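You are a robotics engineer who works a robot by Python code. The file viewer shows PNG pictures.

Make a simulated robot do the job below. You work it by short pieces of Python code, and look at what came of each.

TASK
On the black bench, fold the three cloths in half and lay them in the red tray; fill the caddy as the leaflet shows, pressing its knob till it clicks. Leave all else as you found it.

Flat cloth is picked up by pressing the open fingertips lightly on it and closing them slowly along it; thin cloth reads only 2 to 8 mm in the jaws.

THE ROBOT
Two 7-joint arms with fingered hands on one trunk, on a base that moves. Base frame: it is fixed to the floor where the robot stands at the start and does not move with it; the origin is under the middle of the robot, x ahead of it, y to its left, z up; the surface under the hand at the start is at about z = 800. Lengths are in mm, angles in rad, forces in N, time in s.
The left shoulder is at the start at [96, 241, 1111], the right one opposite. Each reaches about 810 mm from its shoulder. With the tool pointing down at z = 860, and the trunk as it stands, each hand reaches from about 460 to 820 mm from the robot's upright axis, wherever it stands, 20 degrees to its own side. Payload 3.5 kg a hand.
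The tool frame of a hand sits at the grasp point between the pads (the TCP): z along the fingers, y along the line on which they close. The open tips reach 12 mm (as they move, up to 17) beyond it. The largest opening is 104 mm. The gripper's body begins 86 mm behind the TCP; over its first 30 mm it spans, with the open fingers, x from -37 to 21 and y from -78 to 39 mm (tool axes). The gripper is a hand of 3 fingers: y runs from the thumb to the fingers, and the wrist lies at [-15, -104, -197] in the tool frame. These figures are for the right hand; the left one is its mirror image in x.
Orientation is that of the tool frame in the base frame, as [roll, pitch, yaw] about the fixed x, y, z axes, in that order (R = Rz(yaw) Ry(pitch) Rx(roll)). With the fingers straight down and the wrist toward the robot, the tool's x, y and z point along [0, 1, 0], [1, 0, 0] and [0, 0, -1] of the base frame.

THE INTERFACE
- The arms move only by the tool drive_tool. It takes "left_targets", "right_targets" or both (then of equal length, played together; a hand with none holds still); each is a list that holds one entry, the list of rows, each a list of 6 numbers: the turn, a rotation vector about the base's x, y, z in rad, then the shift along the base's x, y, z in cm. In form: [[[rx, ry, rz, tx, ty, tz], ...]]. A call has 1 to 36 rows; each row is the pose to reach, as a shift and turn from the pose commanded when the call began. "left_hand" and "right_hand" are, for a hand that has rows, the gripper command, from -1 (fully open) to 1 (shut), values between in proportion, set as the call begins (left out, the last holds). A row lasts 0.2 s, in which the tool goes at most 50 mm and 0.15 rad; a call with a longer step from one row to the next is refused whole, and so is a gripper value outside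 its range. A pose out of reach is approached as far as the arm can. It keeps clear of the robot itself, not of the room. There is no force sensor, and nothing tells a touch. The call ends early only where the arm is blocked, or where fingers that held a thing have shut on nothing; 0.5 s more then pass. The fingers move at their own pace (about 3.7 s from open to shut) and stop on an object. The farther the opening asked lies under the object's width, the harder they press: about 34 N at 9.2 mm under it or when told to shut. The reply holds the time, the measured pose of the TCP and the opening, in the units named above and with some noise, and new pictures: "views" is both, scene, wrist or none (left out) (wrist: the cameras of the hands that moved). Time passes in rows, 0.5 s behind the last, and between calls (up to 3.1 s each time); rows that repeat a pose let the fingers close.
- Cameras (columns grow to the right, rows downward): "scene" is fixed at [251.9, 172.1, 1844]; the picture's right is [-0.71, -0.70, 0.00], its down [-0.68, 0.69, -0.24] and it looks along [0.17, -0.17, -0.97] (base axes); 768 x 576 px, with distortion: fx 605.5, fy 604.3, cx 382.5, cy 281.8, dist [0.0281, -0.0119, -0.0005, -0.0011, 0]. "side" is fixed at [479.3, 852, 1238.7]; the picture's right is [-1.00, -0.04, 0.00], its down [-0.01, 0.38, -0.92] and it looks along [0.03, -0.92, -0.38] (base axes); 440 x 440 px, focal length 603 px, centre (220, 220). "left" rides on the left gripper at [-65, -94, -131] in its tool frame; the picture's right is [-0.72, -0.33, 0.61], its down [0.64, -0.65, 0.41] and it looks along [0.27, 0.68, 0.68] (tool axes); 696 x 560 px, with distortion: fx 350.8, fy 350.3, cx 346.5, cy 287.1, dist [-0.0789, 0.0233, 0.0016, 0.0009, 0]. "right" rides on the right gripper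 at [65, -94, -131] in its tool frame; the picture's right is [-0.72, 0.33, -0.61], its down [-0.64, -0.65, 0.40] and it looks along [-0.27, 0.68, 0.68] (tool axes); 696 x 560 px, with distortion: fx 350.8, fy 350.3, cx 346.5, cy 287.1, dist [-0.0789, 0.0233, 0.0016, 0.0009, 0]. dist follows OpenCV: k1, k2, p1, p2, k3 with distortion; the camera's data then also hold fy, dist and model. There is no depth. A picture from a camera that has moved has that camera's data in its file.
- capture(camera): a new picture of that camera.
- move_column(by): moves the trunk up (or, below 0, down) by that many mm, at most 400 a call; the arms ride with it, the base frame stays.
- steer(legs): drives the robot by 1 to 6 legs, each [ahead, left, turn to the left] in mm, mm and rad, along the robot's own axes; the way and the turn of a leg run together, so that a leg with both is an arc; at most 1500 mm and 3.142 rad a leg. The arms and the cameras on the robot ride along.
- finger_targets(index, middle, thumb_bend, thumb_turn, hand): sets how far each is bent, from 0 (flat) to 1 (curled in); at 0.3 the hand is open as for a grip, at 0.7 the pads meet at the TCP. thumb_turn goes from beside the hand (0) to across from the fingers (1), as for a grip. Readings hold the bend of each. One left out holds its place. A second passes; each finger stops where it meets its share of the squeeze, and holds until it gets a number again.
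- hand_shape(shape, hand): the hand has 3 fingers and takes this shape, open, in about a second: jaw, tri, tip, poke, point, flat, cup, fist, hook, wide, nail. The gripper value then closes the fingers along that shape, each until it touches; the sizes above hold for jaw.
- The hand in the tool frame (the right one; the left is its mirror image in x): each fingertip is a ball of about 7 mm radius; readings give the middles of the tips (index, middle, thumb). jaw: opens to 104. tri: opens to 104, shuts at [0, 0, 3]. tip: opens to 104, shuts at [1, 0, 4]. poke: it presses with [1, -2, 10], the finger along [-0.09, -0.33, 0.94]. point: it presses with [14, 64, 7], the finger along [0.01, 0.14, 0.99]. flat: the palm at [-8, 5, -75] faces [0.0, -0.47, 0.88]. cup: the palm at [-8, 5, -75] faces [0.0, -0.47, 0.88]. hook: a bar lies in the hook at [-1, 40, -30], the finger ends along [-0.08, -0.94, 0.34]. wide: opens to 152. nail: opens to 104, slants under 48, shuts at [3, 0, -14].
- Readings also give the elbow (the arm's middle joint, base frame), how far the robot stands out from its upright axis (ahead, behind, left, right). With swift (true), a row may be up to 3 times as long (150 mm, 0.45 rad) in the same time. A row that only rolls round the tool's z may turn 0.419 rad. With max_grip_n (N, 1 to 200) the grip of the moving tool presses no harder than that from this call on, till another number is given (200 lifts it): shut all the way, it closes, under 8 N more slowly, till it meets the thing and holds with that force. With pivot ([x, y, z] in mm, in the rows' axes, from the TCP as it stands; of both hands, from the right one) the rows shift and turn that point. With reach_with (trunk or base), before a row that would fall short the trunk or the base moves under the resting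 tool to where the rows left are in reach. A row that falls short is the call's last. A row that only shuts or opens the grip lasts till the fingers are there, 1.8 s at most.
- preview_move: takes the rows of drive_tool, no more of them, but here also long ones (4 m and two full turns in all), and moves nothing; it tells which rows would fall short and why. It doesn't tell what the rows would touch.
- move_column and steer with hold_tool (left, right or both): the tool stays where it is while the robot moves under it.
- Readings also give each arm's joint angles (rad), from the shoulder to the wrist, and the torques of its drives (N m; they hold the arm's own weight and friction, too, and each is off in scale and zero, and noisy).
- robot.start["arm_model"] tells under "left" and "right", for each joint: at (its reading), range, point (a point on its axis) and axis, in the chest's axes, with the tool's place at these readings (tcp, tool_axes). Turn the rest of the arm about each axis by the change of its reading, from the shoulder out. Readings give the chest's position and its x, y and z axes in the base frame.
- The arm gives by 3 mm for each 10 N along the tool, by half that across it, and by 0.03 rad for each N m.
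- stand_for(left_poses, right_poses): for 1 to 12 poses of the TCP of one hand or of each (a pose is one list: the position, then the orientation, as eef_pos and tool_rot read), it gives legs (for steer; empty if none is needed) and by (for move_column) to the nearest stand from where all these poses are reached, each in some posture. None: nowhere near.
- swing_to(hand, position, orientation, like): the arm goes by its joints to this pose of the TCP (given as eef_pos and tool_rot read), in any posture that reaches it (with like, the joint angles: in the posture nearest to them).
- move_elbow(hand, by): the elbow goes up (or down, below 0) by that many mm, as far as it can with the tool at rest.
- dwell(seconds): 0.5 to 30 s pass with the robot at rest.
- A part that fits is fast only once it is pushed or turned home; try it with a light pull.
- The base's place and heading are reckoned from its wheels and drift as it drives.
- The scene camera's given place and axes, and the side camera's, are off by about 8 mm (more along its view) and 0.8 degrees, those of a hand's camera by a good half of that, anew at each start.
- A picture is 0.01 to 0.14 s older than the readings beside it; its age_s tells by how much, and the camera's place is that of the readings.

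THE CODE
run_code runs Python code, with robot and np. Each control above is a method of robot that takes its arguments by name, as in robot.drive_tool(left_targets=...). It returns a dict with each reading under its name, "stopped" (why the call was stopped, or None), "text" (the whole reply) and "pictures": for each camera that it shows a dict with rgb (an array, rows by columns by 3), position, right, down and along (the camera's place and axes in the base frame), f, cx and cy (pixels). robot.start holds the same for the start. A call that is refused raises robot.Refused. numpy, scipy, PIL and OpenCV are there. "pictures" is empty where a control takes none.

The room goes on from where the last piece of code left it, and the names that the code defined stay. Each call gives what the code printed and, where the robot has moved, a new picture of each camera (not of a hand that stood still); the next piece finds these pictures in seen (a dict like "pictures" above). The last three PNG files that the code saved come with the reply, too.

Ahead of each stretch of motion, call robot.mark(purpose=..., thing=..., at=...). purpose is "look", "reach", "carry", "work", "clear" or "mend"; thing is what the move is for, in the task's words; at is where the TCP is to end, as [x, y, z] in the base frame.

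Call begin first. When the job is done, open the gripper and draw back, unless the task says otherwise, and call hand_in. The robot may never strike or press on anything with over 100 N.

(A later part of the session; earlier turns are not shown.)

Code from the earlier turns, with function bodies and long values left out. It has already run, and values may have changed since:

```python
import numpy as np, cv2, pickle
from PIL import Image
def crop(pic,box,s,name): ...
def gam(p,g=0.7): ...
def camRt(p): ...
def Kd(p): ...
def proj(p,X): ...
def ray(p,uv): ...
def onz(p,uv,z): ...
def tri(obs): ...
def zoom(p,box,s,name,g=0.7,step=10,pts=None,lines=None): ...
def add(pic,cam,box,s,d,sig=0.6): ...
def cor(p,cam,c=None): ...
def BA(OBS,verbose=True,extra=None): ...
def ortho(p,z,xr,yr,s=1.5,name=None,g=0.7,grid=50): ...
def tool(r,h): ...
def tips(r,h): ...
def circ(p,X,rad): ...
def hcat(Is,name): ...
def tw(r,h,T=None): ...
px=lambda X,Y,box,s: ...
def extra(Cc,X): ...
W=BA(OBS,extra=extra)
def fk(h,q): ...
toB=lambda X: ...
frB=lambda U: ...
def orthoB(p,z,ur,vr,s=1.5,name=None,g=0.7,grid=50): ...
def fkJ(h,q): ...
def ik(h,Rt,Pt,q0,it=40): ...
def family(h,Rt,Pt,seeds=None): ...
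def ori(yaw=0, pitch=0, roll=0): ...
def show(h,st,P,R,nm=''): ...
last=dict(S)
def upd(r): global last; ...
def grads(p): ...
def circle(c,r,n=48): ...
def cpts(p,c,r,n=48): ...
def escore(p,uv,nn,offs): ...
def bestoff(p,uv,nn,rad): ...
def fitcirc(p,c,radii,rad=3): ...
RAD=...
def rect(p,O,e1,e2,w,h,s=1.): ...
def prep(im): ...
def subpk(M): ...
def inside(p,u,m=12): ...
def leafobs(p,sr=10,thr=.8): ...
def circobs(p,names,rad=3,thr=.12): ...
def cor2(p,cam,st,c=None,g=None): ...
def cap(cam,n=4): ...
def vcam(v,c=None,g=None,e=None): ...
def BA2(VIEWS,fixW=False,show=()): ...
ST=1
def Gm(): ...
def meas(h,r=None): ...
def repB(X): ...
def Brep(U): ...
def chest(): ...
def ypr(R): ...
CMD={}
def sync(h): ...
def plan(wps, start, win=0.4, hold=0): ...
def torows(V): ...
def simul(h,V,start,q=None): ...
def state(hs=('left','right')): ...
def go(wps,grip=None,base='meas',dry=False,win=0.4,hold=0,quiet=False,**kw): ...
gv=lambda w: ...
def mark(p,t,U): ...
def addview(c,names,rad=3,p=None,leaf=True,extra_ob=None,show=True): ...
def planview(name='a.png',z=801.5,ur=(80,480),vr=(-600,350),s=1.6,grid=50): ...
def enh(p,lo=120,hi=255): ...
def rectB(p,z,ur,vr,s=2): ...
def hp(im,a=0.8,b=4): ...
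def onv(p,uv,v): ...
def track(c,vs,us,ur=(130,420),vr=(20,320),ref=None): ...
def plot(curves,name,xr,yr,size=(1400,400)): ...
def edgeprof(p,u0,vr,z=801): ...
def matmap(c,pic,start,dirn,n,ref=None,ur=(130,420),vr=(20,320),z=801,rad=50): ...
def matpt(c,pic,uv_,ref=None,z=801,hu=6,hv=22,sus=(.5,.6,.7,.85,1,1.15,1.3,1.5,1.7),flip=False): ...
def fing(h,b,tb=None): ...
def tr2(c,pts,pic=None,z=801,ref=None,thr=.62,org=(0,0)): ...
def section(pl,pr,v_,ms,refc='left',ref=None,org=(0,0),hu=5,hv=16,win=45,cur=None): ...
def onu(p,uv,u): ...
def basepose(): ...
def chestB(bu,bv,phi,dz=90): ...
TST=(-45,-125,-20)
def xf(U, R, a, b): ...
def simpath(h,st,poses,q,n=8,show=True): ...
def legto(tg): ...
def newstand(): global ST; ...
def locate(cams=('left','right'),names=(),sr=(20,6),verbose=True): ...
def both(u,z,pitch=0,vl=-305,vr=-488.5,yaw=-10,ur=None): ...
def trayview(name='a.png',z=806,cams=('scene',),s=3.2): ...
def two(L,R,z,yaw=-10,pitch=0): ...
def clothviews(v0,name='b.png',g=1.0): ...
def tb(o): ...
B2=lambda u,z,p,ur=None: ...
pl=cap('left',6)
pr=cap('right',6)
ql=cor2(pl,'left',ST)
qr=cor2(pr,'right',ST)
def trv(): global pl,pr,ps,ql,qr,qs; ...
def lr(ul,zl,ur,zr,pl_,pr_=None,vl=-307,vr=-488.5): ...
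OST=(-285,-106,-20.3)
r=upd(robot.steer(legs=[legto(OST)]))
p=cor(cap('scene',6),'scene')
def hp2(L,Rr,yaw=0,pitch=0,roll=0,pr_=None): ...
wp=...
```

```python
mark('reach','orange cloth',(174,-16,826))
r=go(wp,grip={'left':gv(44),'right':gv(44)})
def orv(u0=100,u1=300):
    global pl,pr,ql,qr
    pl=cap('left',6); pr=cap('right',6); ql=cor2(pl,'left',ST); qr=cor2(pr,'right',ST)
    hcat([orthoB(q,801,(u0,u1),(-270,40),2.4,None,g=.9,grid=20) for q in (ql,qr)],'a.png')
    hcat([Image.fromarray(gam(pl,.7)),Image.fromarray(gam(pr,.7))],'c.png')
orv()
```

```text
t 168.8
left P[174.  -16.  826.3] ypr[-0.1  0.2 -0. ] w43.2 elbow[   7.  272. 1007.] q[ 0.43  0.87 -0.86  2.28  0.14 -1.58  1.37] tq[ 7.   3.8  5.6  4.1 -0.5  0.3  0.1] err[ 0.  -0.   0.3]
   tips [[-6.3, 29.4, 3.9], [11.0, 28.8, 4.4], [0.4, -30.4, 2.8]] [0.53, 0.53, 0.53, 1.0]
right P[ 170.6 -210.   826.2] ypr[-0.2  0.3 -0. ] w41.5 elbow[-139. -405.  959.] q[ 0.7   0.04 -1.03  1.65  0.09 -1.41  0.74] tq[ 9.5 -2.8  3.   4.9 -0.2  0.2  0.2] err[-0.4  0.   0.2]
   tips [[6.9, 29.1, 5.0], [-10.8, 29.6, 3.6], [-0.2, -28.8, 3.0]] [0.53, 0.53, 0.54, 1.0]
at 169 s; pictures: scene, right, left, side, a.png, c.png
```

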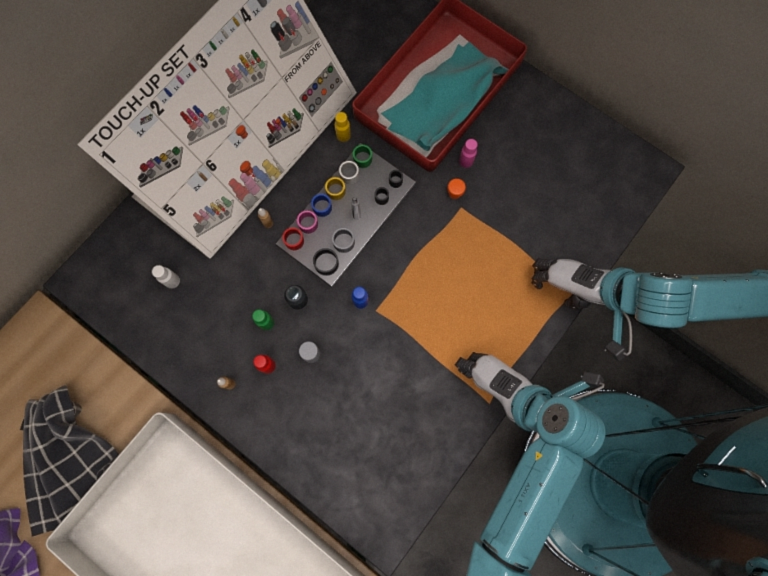

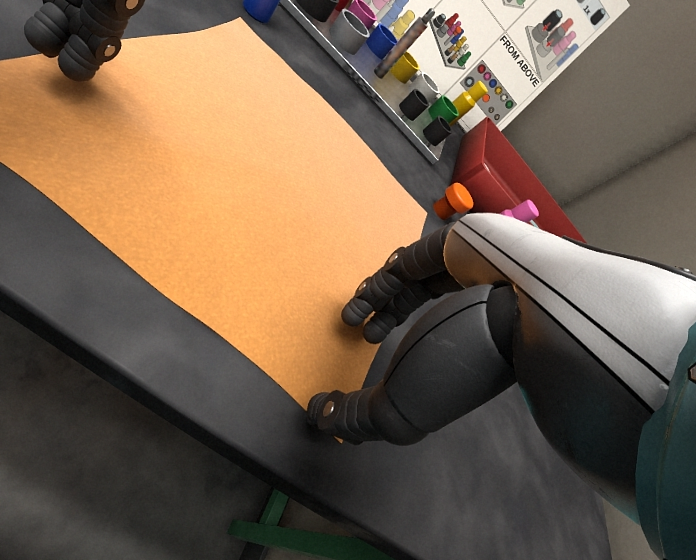

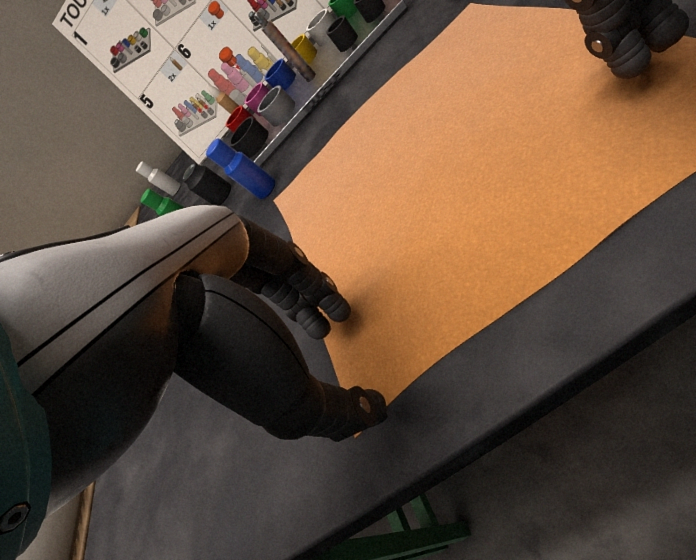

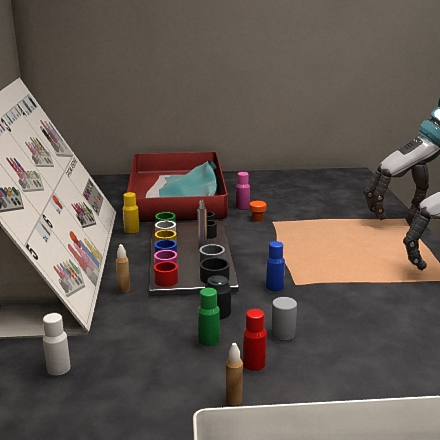

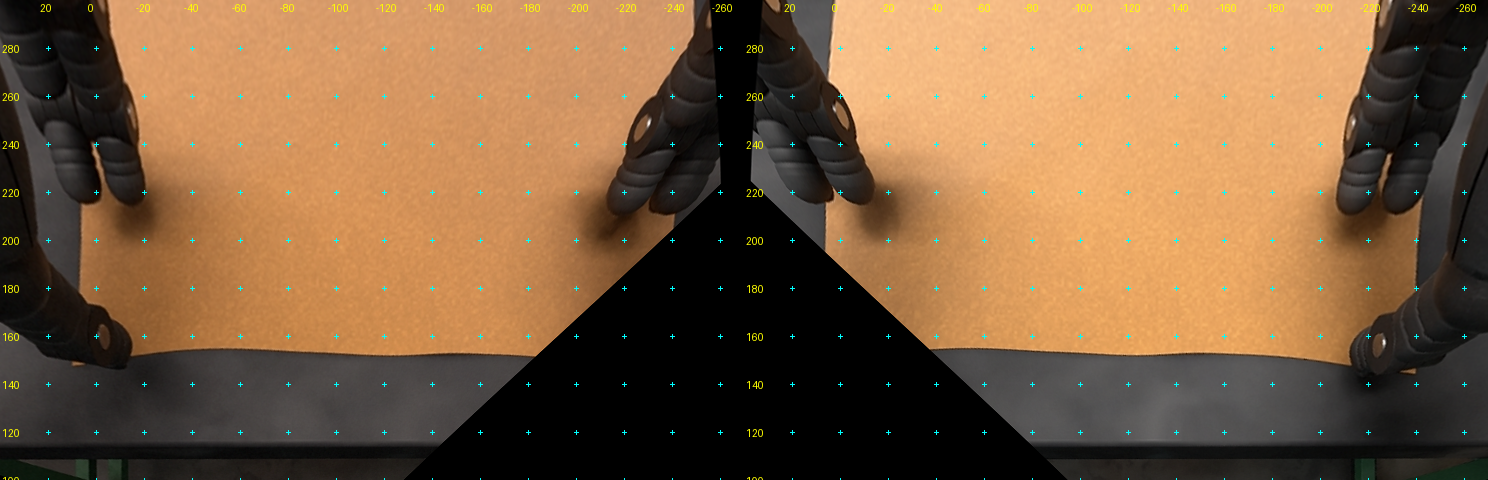

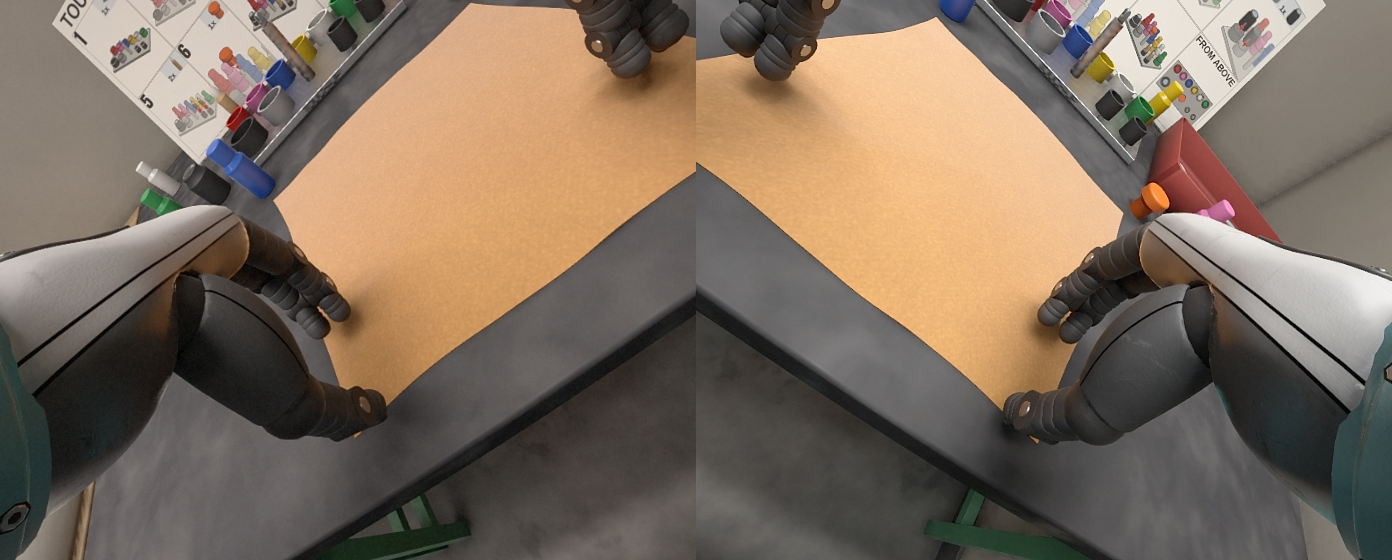

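```python
mark('reach','orange cloth',(175,-16,809.6))
r=go([(hp2((175.3,-16,809.6),(171.2,-210,810.0),0,2),30)],base='cmd')
fing('left',.72); fing('right',.72); state()
orv()
```

```text
t 170.5
left P[175.2 -16.  813.1] ypr[-0.1  1.9  0.1] w44.5 elbow[   1.  271. 1003.] q[ 0.4   0.86 -0.88  2.25  0.07 -1.54  1.39] tq[ 5.4  2.8  3.1  2.6 -0.2  0.2  0.1] err[-0.1 -0.   3.5]
   tips [[-6.3, 29.4, 3.9], [11.0, 28.8, 4.4], [0.5, -31.7, 3.0]] [0.53, 0.53, 0.53, 1.0]
right P[ 170.  -209.7  812.9] ypr[-0.2  1.6  0.1] w43.0 elbow[-146. -405.  954.] q[ 0.68  0.05 -1.05  1.64  0.05 -1.36  0.76] tq[ 7.7 -2.7  2.2  3.  -0.  -0.1  0.1] err[-1.2  0.3  2.9]
   tips [[6.9, 29.1, 5.0], [-10.8, 29.6, 3.6], [-0.4, -28.5, 3.1]] [0.53, 0.53, 0.53, 1.0]
left P[174.1 -16.5 813.4] ypr[-0.2  2.   0.1] w5.0 elbow[  -0.  271. 1003.] q[ 0.39  0.86 -0.88  2.25  0.07 -1.54  1.39] tq[ 5.3  3.5  4.1  1.8 -0.5  0.2  0.2] err[-1.2 -0.5  3.8]
   tips [[-5.7, 2.2, 1.5], [9.3, 3.6, 0.0], [-1.8, -17.0, 4.1]] [0.72, 0.72, 0.65, 1.0]
right P[ 169.3 -209.7  813.6] ypr[-0.1  1.7 -0.2] w6.5 elbow[-147. -406.  954.] q[ 0.68  0.06 -1.04  1.64  0.06 -1.35  0.76] tq[ 7.8 -1.7  2.8  1.5 -0.3  0.2  0.1] err[-1.9  0.3  3.6]
   tips [[5.8, 3.4, 0.8], [-10.2, 2.8, 0.9], [2.1, -17.7, 4.6]] [0.72, 0.72, 0.66, 1.0]
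at 173 s; pictures: scene, right, left, side, a.png, c.png
```

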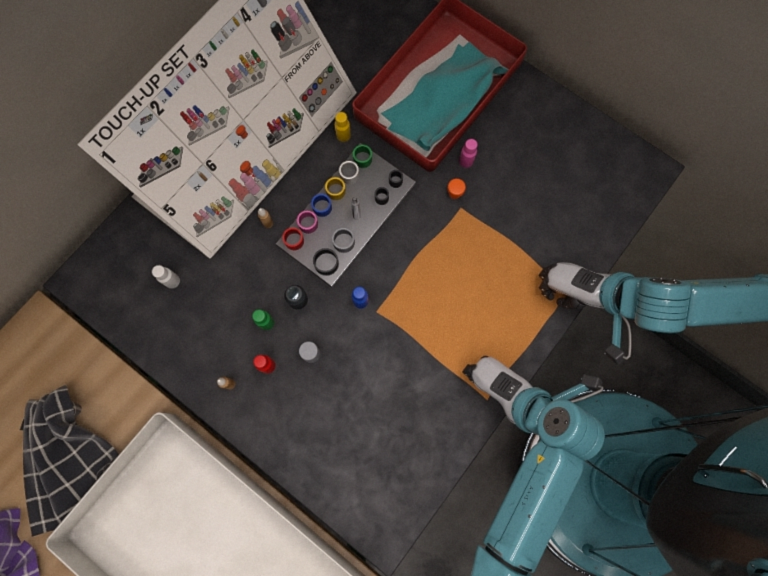

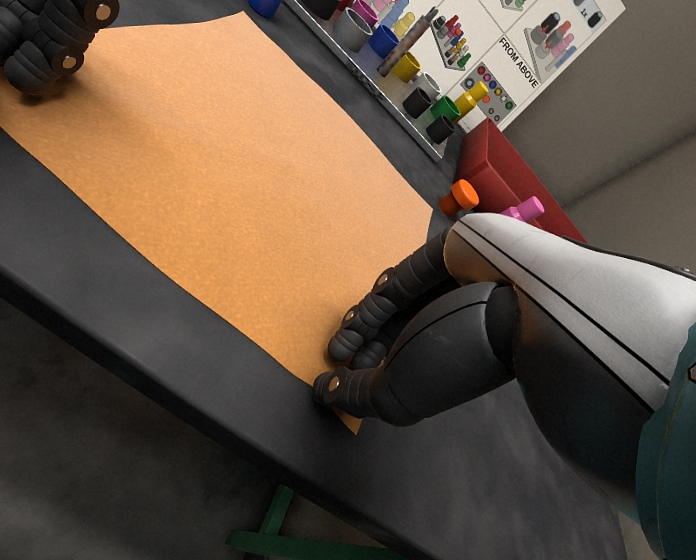

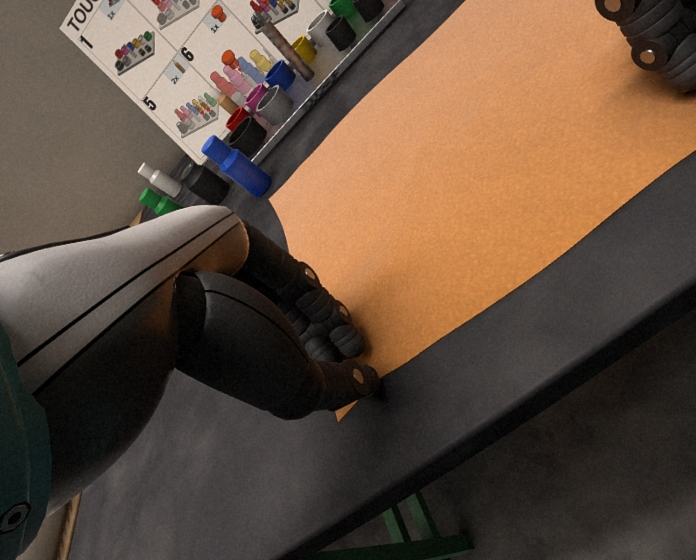

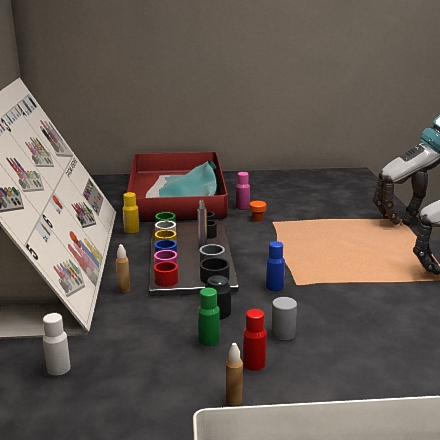

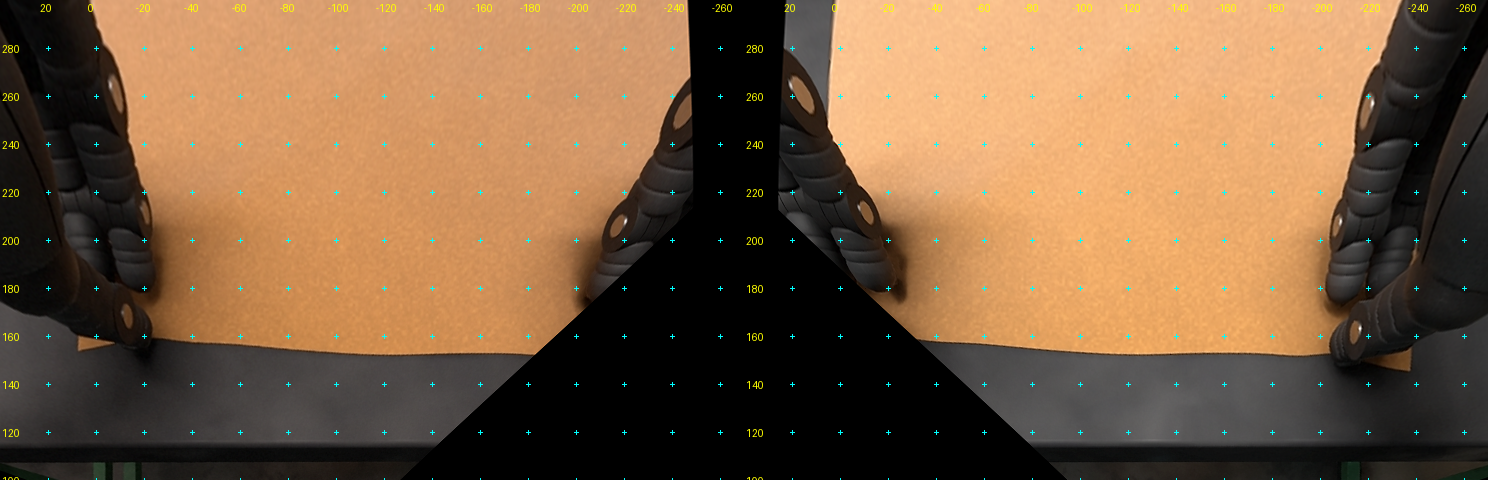

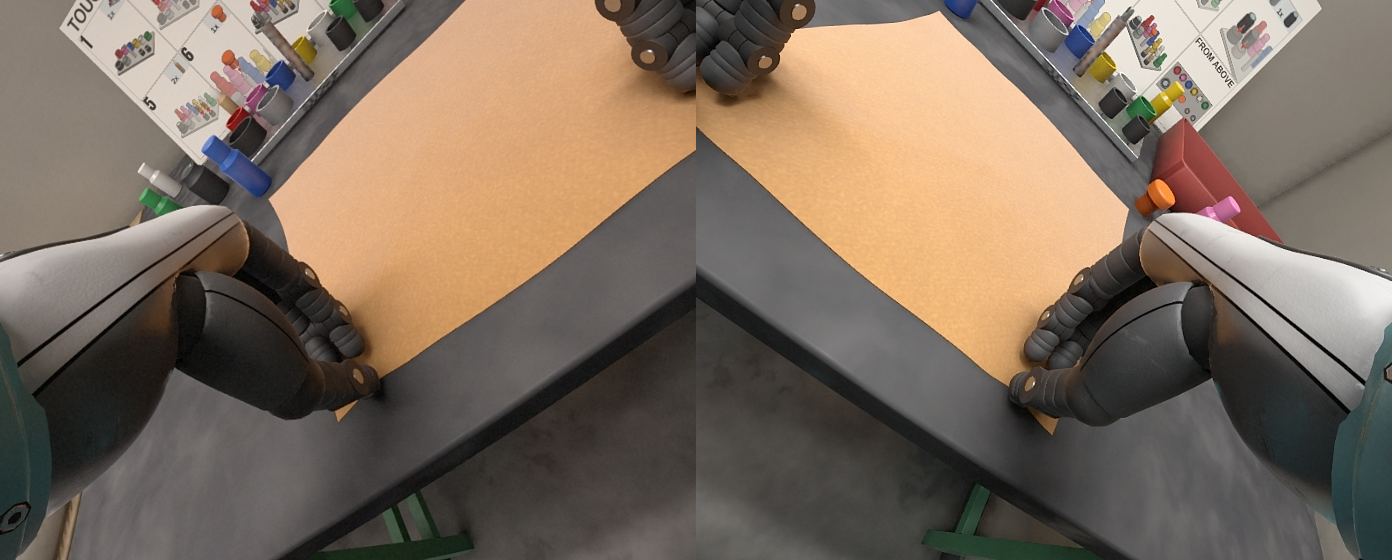

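```python
mark('mend','orange cloth',(198,-16,814.4))
fing('left',.50,.65); fing('right',.50,.655); state()
wp=[(hp2((176,-16,814.3),(171,-210,814.6),0,11),20,0.4),(hp2((198,-16,814.3),(194,-210,814.6),0,11),18)]
r=go(wp)
orv()
```

```text
left P[175.7 -16.1 811.2] ypr[-0.1  2.3 -0.1] w24.6 elbow[  -0.  271. 1002.] q[ 0.39  0.86 -0.88  2.24  0.05 -1.53  1.39] tq[ 5.1  2.8  4.   3.7 -0.2  0.1  0.2] err[ 0.4 -0.1  1.6]
   tips [[-5.9, 33.1, 4.2], [10.3, 31.6, 4.0], [-2.1, -7.6, 0.8]] [0.5, 0.51, 0.64, 1.0]
right P[ 171.5 -210.2  812.5] ypr[-0.1  2.  -0.1] w43.0 elbow[-147. -406.  953.] q[ 0.68  0.06 -1.04  1.64  0.05 -1.35  0.76] tq[ 6.5 -1.9  2.   3.5  0.  -0.3  0.1] err[ 0.3 -0.2  2.5]
   tips [[5.6, 33.3, 4.3], [-11.4, 32.8, 3.1], [2.7, -25.4, 2.8]] [0.5, 0.5, 0.55, 1.0]
t 178.1
left P[192.9 -18.3 819.3] ypr[0.  9.9 0.6] w51.4 elbow[ -4. 272. 999.] q[ 0.38  0.85 -0.9   2.23 -0.1  -1.49  1.42] tq[ 5.2  5.1  4.3 -1.7 -0.8 -0.3 -0.1] err[-5.1 -2.3  5. ]
   tips [[-5.9, 33.1, 4.2], [11.2, 33.4, 4.0], [1.9, -34.3, 4.2]] [0.51, 0.5, 0.56, 1.0]
right P[ 189.7 -208.3  818.2] ypr[ 0.3 10.5 -0.1] w57.0 elbow[-151. -411.  952.] q[ 0.67  0.08 -1.08  1.63 -0.06 -1.22  0.82] tq[ 7.3 -1.6  2.3  0.7 -0.3  0.   0.1] err[-4.3  1.7  3.6]
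   tips [[5.6, 33.3, 4.3], [-11.4, 32.8, 3.1], [1.1, -39.1, 2.1]] [0.5, 0.5, 0.5, 0.99]
at 178 s; pictures: scene, right, left, side, a.png, c.png
```

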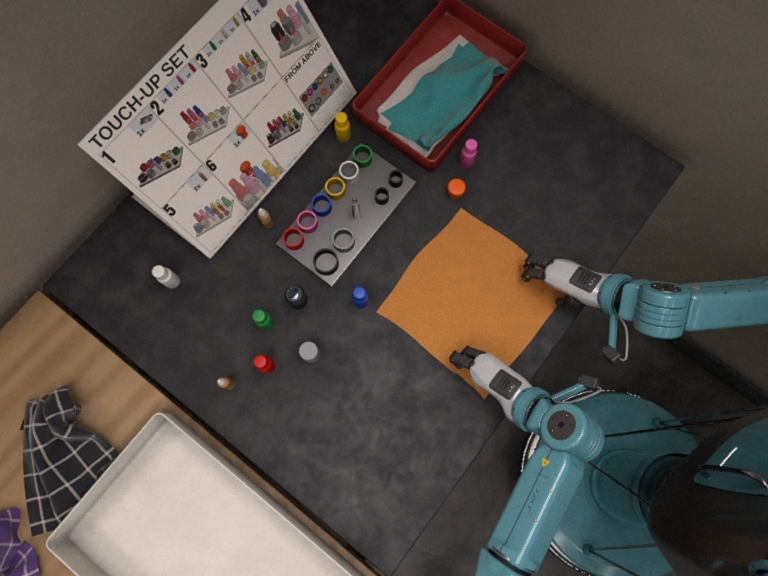

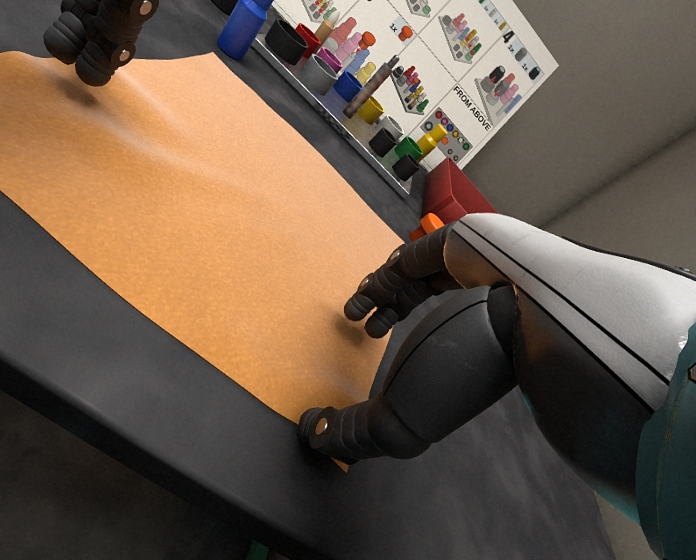

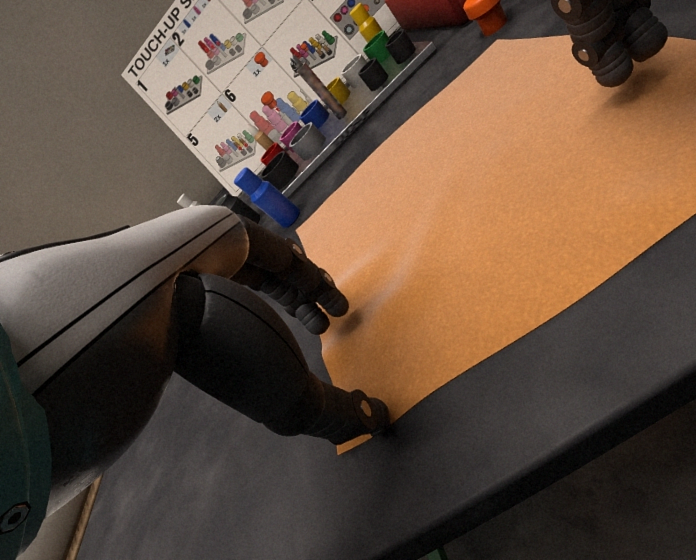

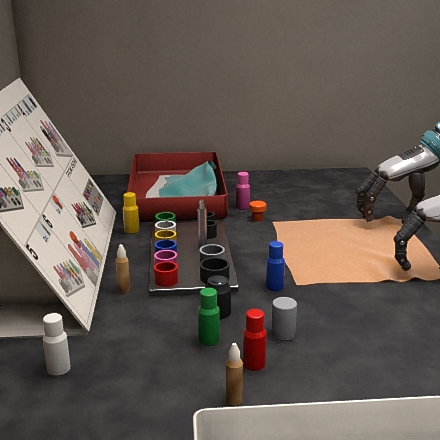

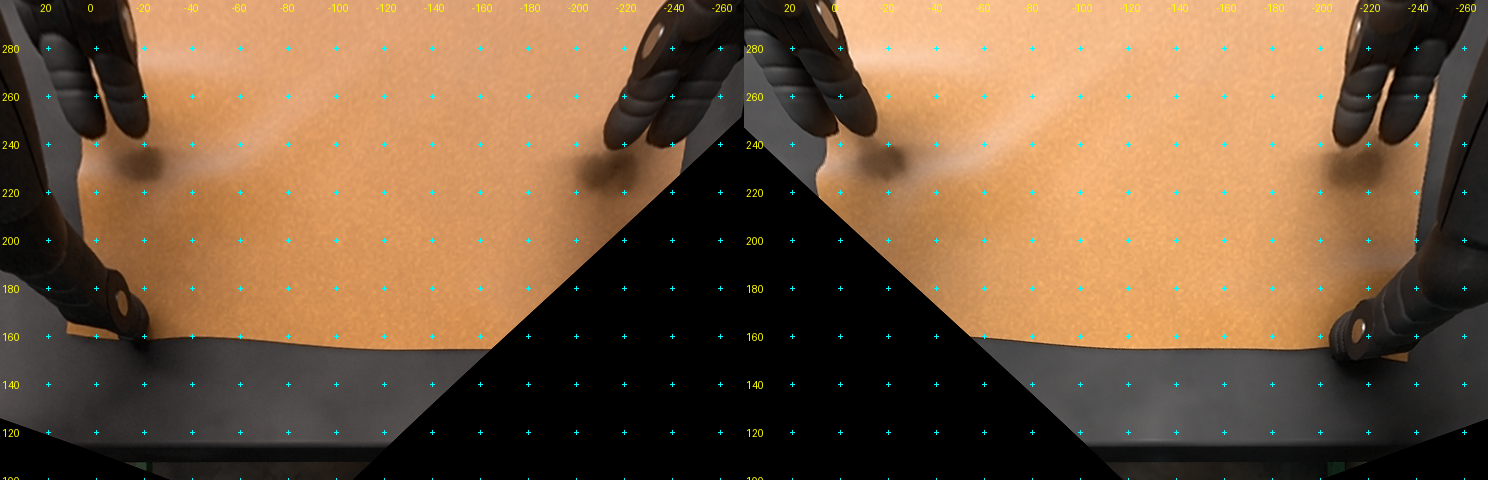

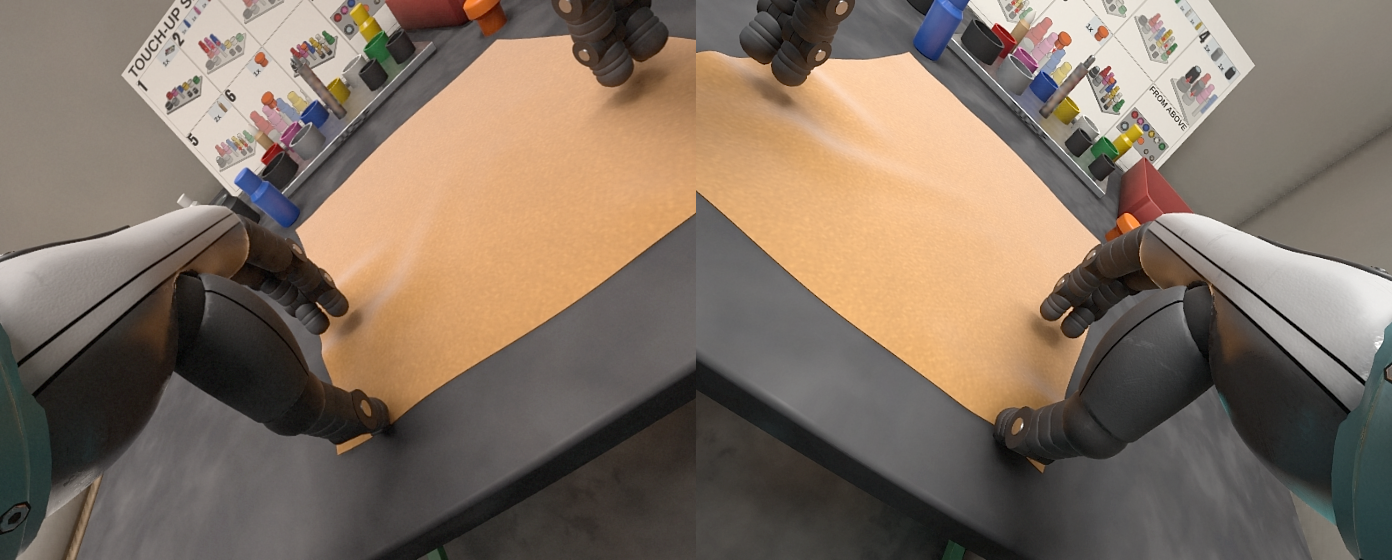

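```python
mark('mend','orange cloth',(177,-16,810.3))
wp=[(hp2((177,-17,810.2),(170,-209.5,810.4),0,-1.2),22)]
r=go(wp)
orv()
```

```text
t 180.2
left P[183.3 -17.  812.6] ypr[-0.1 -0.1 -0.2] w40.6 elbow[   7.  268. 1005.] q[ 0.44  0.85 -0.87  2.21  0.14 -1.53  1.36] tq[-0.4  4.1 -0.7 -1.2  0.8 -0.7 -0.2] err[6.3 0.  2.4]
   tips [[-5.9, 33.1, 4.2], [10.4, 34.6, 4.0], [0.1, -23.2, 3.3]] [0.51, 0.5, 0.6, 1.0]
right P[ 176.  -210.1  811.6] ypr[-0.1  0.5  0.2] w52.5 elbow[-139. -403.  959.] q[ 0.7   0.04 -1.04  1.59  0.08 -1.35  0.75] tq[ 3.1 -0.2  1.   0.7  0.7 -1.8  0.1] err[ 6.  -0.6  1.2]
   tips [[6.6, 33.9, 4.4], [-11.0, 36.7, 3.0], [1.3, -35.4, 2.1]] [0.5, 0.47, 0.5, 0.99]
at 180 s; pictures: scene, right, left, side, a.png, c.png
```

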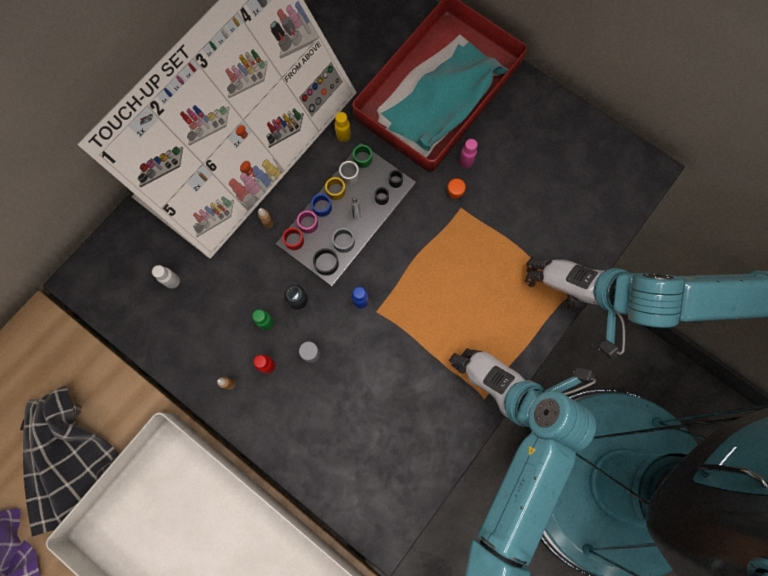

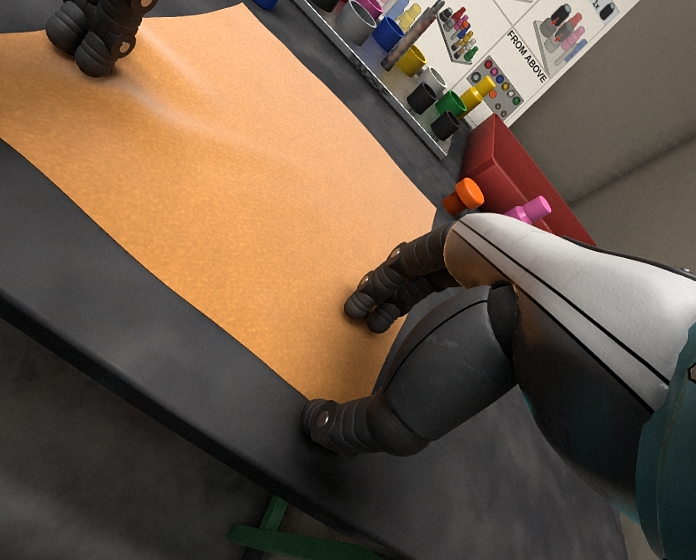

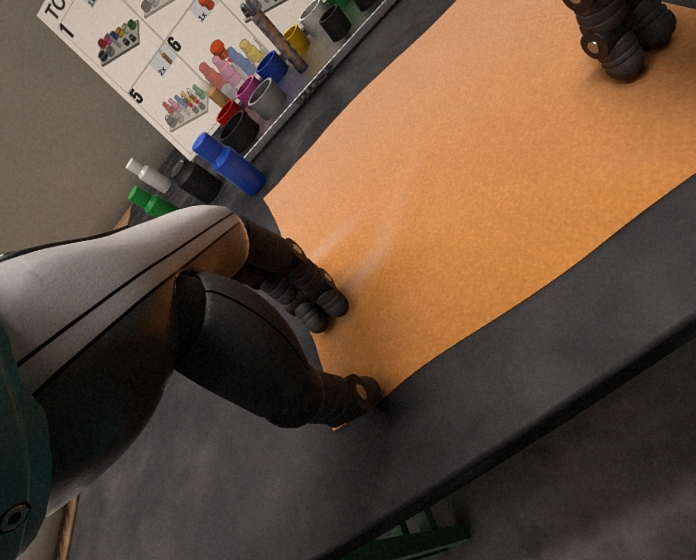

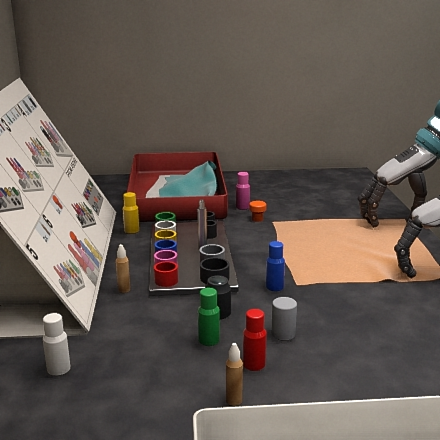

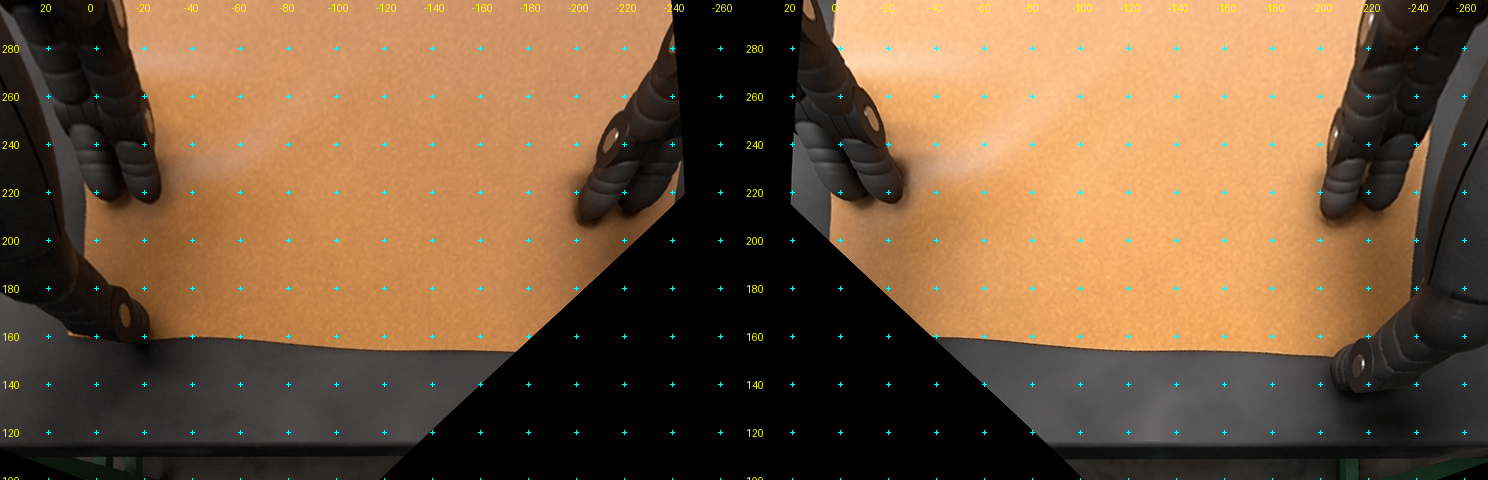

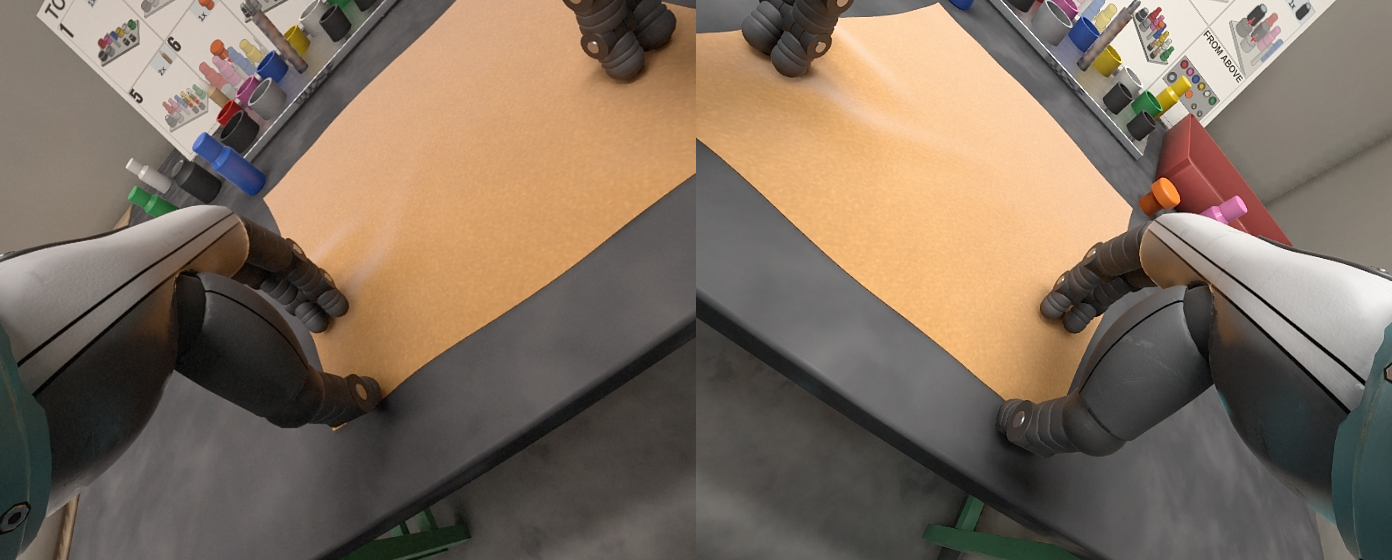

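```python
mark('mend','orange cloth',(166,-17,811))
r=go([(hp2((180,-17,819),(173,-210,819),0,0),25)],quiet=True)
fing('left',.43,.69); fing('right',.43,.69); state()
orv()
```

```text
left P[178.4 -15.2 812.3] ypr[-0.1 -0.  -0.2] w34.6 elbow[   4.  270. 1005.] q[ 0.42  0.86 -0.87  2.23  0.13 -1.54  1.37] tq[ 5.7  3.5  4.1  2.9 -0.2  0.1  0.1] err[-1.6  1.8 -6.7]
   tips [[-6.6, 42.2, 3.9], [10.8, 40.0, 3.5], [-2.8, -8.1, 2.1]] [0.43, 0.45, 0.69, 1.0]
right P[ 168.9 -210.9  813.4] ypr[ 0.1 -1.3  0. ] w40.9 elbow[-139. -405.  959.] q[ 0.7   0.04 -1.04  1.61  0.11 -1.39  0.74] tq[ 9.2 -2.6  2.9  3.1 -0.3  0.4  0.2] err[-4.1 -0.9 -5.6]
   tips [[5.5, 41.7, 3.8], [-10.6, 40.8, 3.3], [1.7, -13.1, 3.6]] [0.43, 0.44, 0.69, 1.0]
at 184 s; pictures: scene, right, left, side, a.png, c.png
```

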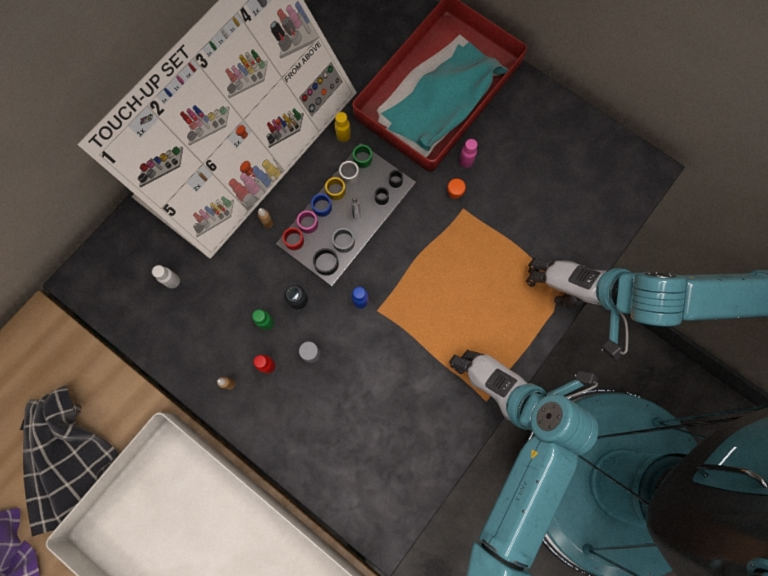

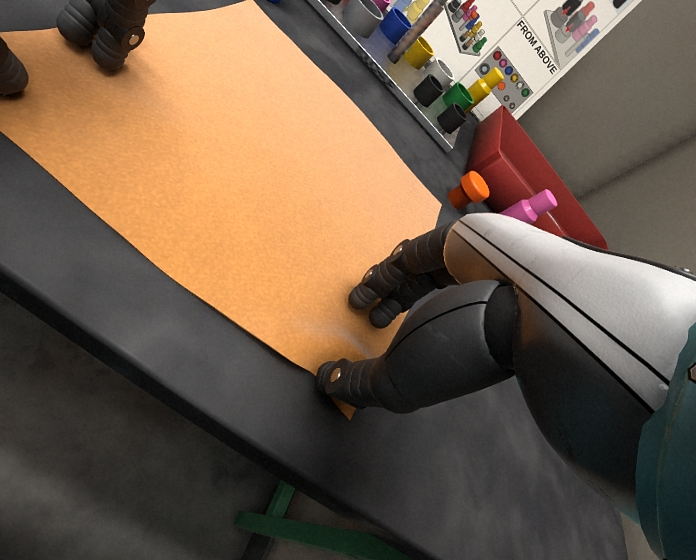

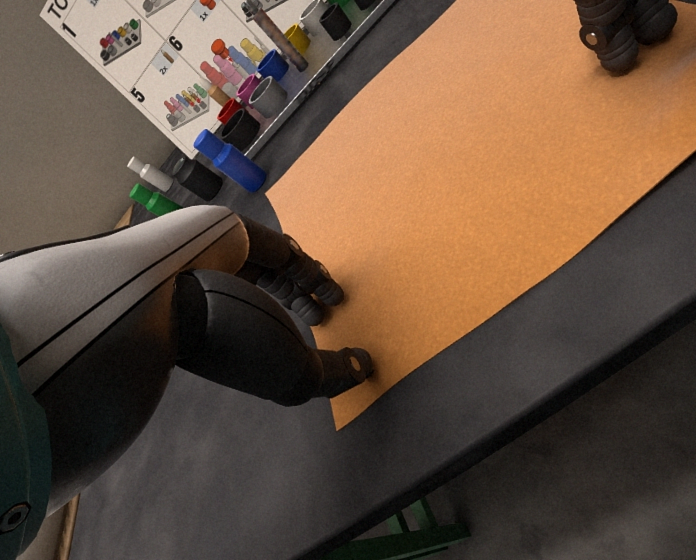

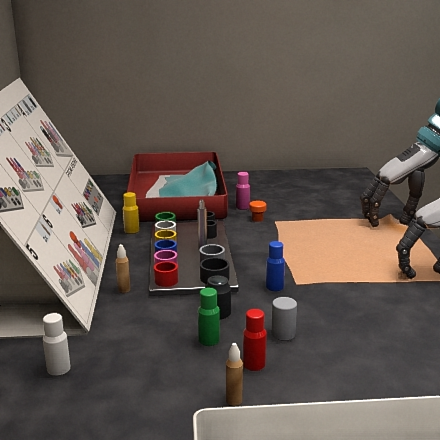

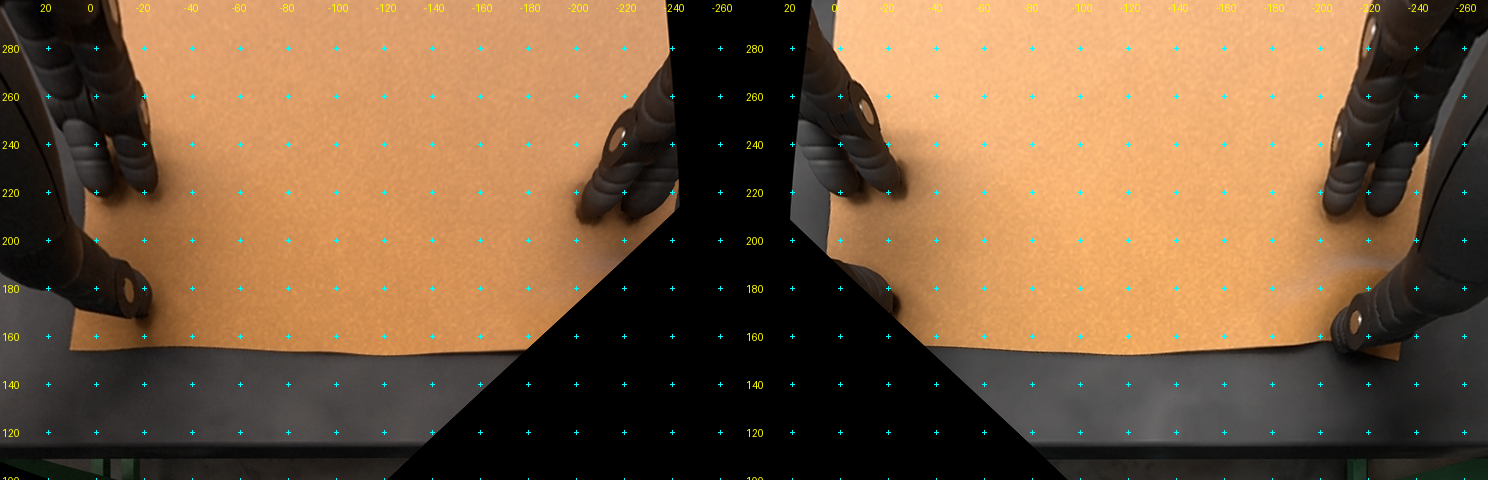

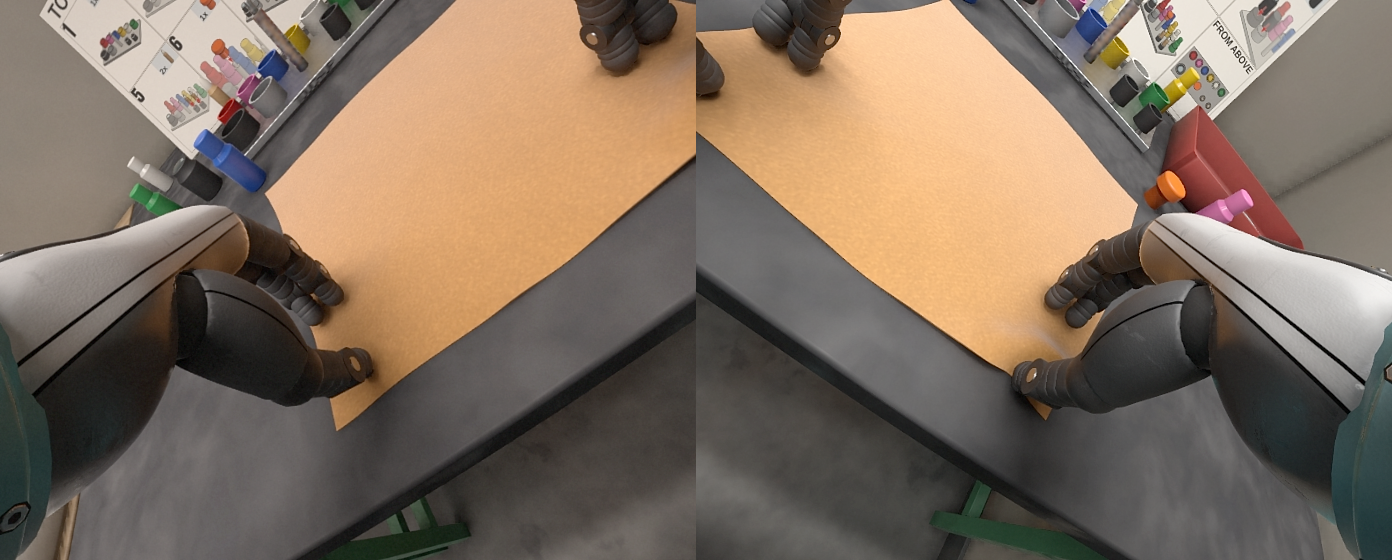

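```python
CMD['left']=(np.array([178.4,-15.2,810.0]),meas('left')[1]); CMD['right']=(np.array([171.0,-210.9,811.7]),meas('right')[1])
mark('mend','orange cloth',(160,-17,810.6))
R0=ori(0,0)
r=go([({'left':((178,-16,817),R0)},40),({'left':((160,-17,817),R0)},50),({'left':((160,-17,810.6),R0)},25)],base='cmd',win=.2)
state(['right']); orv()
```

```text
t 185.2
left P[160.3 -16.7 812.3] ypr[ 0.1 -0.1 -0.2] w36.1 elbow[  -1.  272. 1002.] q[ 0.39  0.85 -0.89  2.28  0.09 -1.57  1.39] tq[ 5.4  2.4  3.6  3.6 -0.2  0.3  0.2] err[0.3 0.3 1.7]
   tips [[-6.6, 42.2, 3.9], [11.1, 42.3, 2.5], [-2.9, -9.1, 2.5]] [0.43, 0.43, 0.69, 1.0]
right P[ 169.5 -210.9  813.1] ypr[-0.1 -1.1 -0. ] w38.9 elbow[-139. -405.  959.] q[ 0.7   0.04 -1.04  1.61  0.11 -1.39  0.74] tq[ 8.8 -2.6  2.9  3.6 -0.2  0.4  0.2] err[-1.5  0.   1.4]
   tips [[5.5, 41.7, 3.8], [-10.8, 41.0, 3.3], [1.7, -12.6, 3.6]] [0.43, 0.44, 0.69, 1.0]
at 185 s; pictures: scene, left, side, a.png, c.png
```

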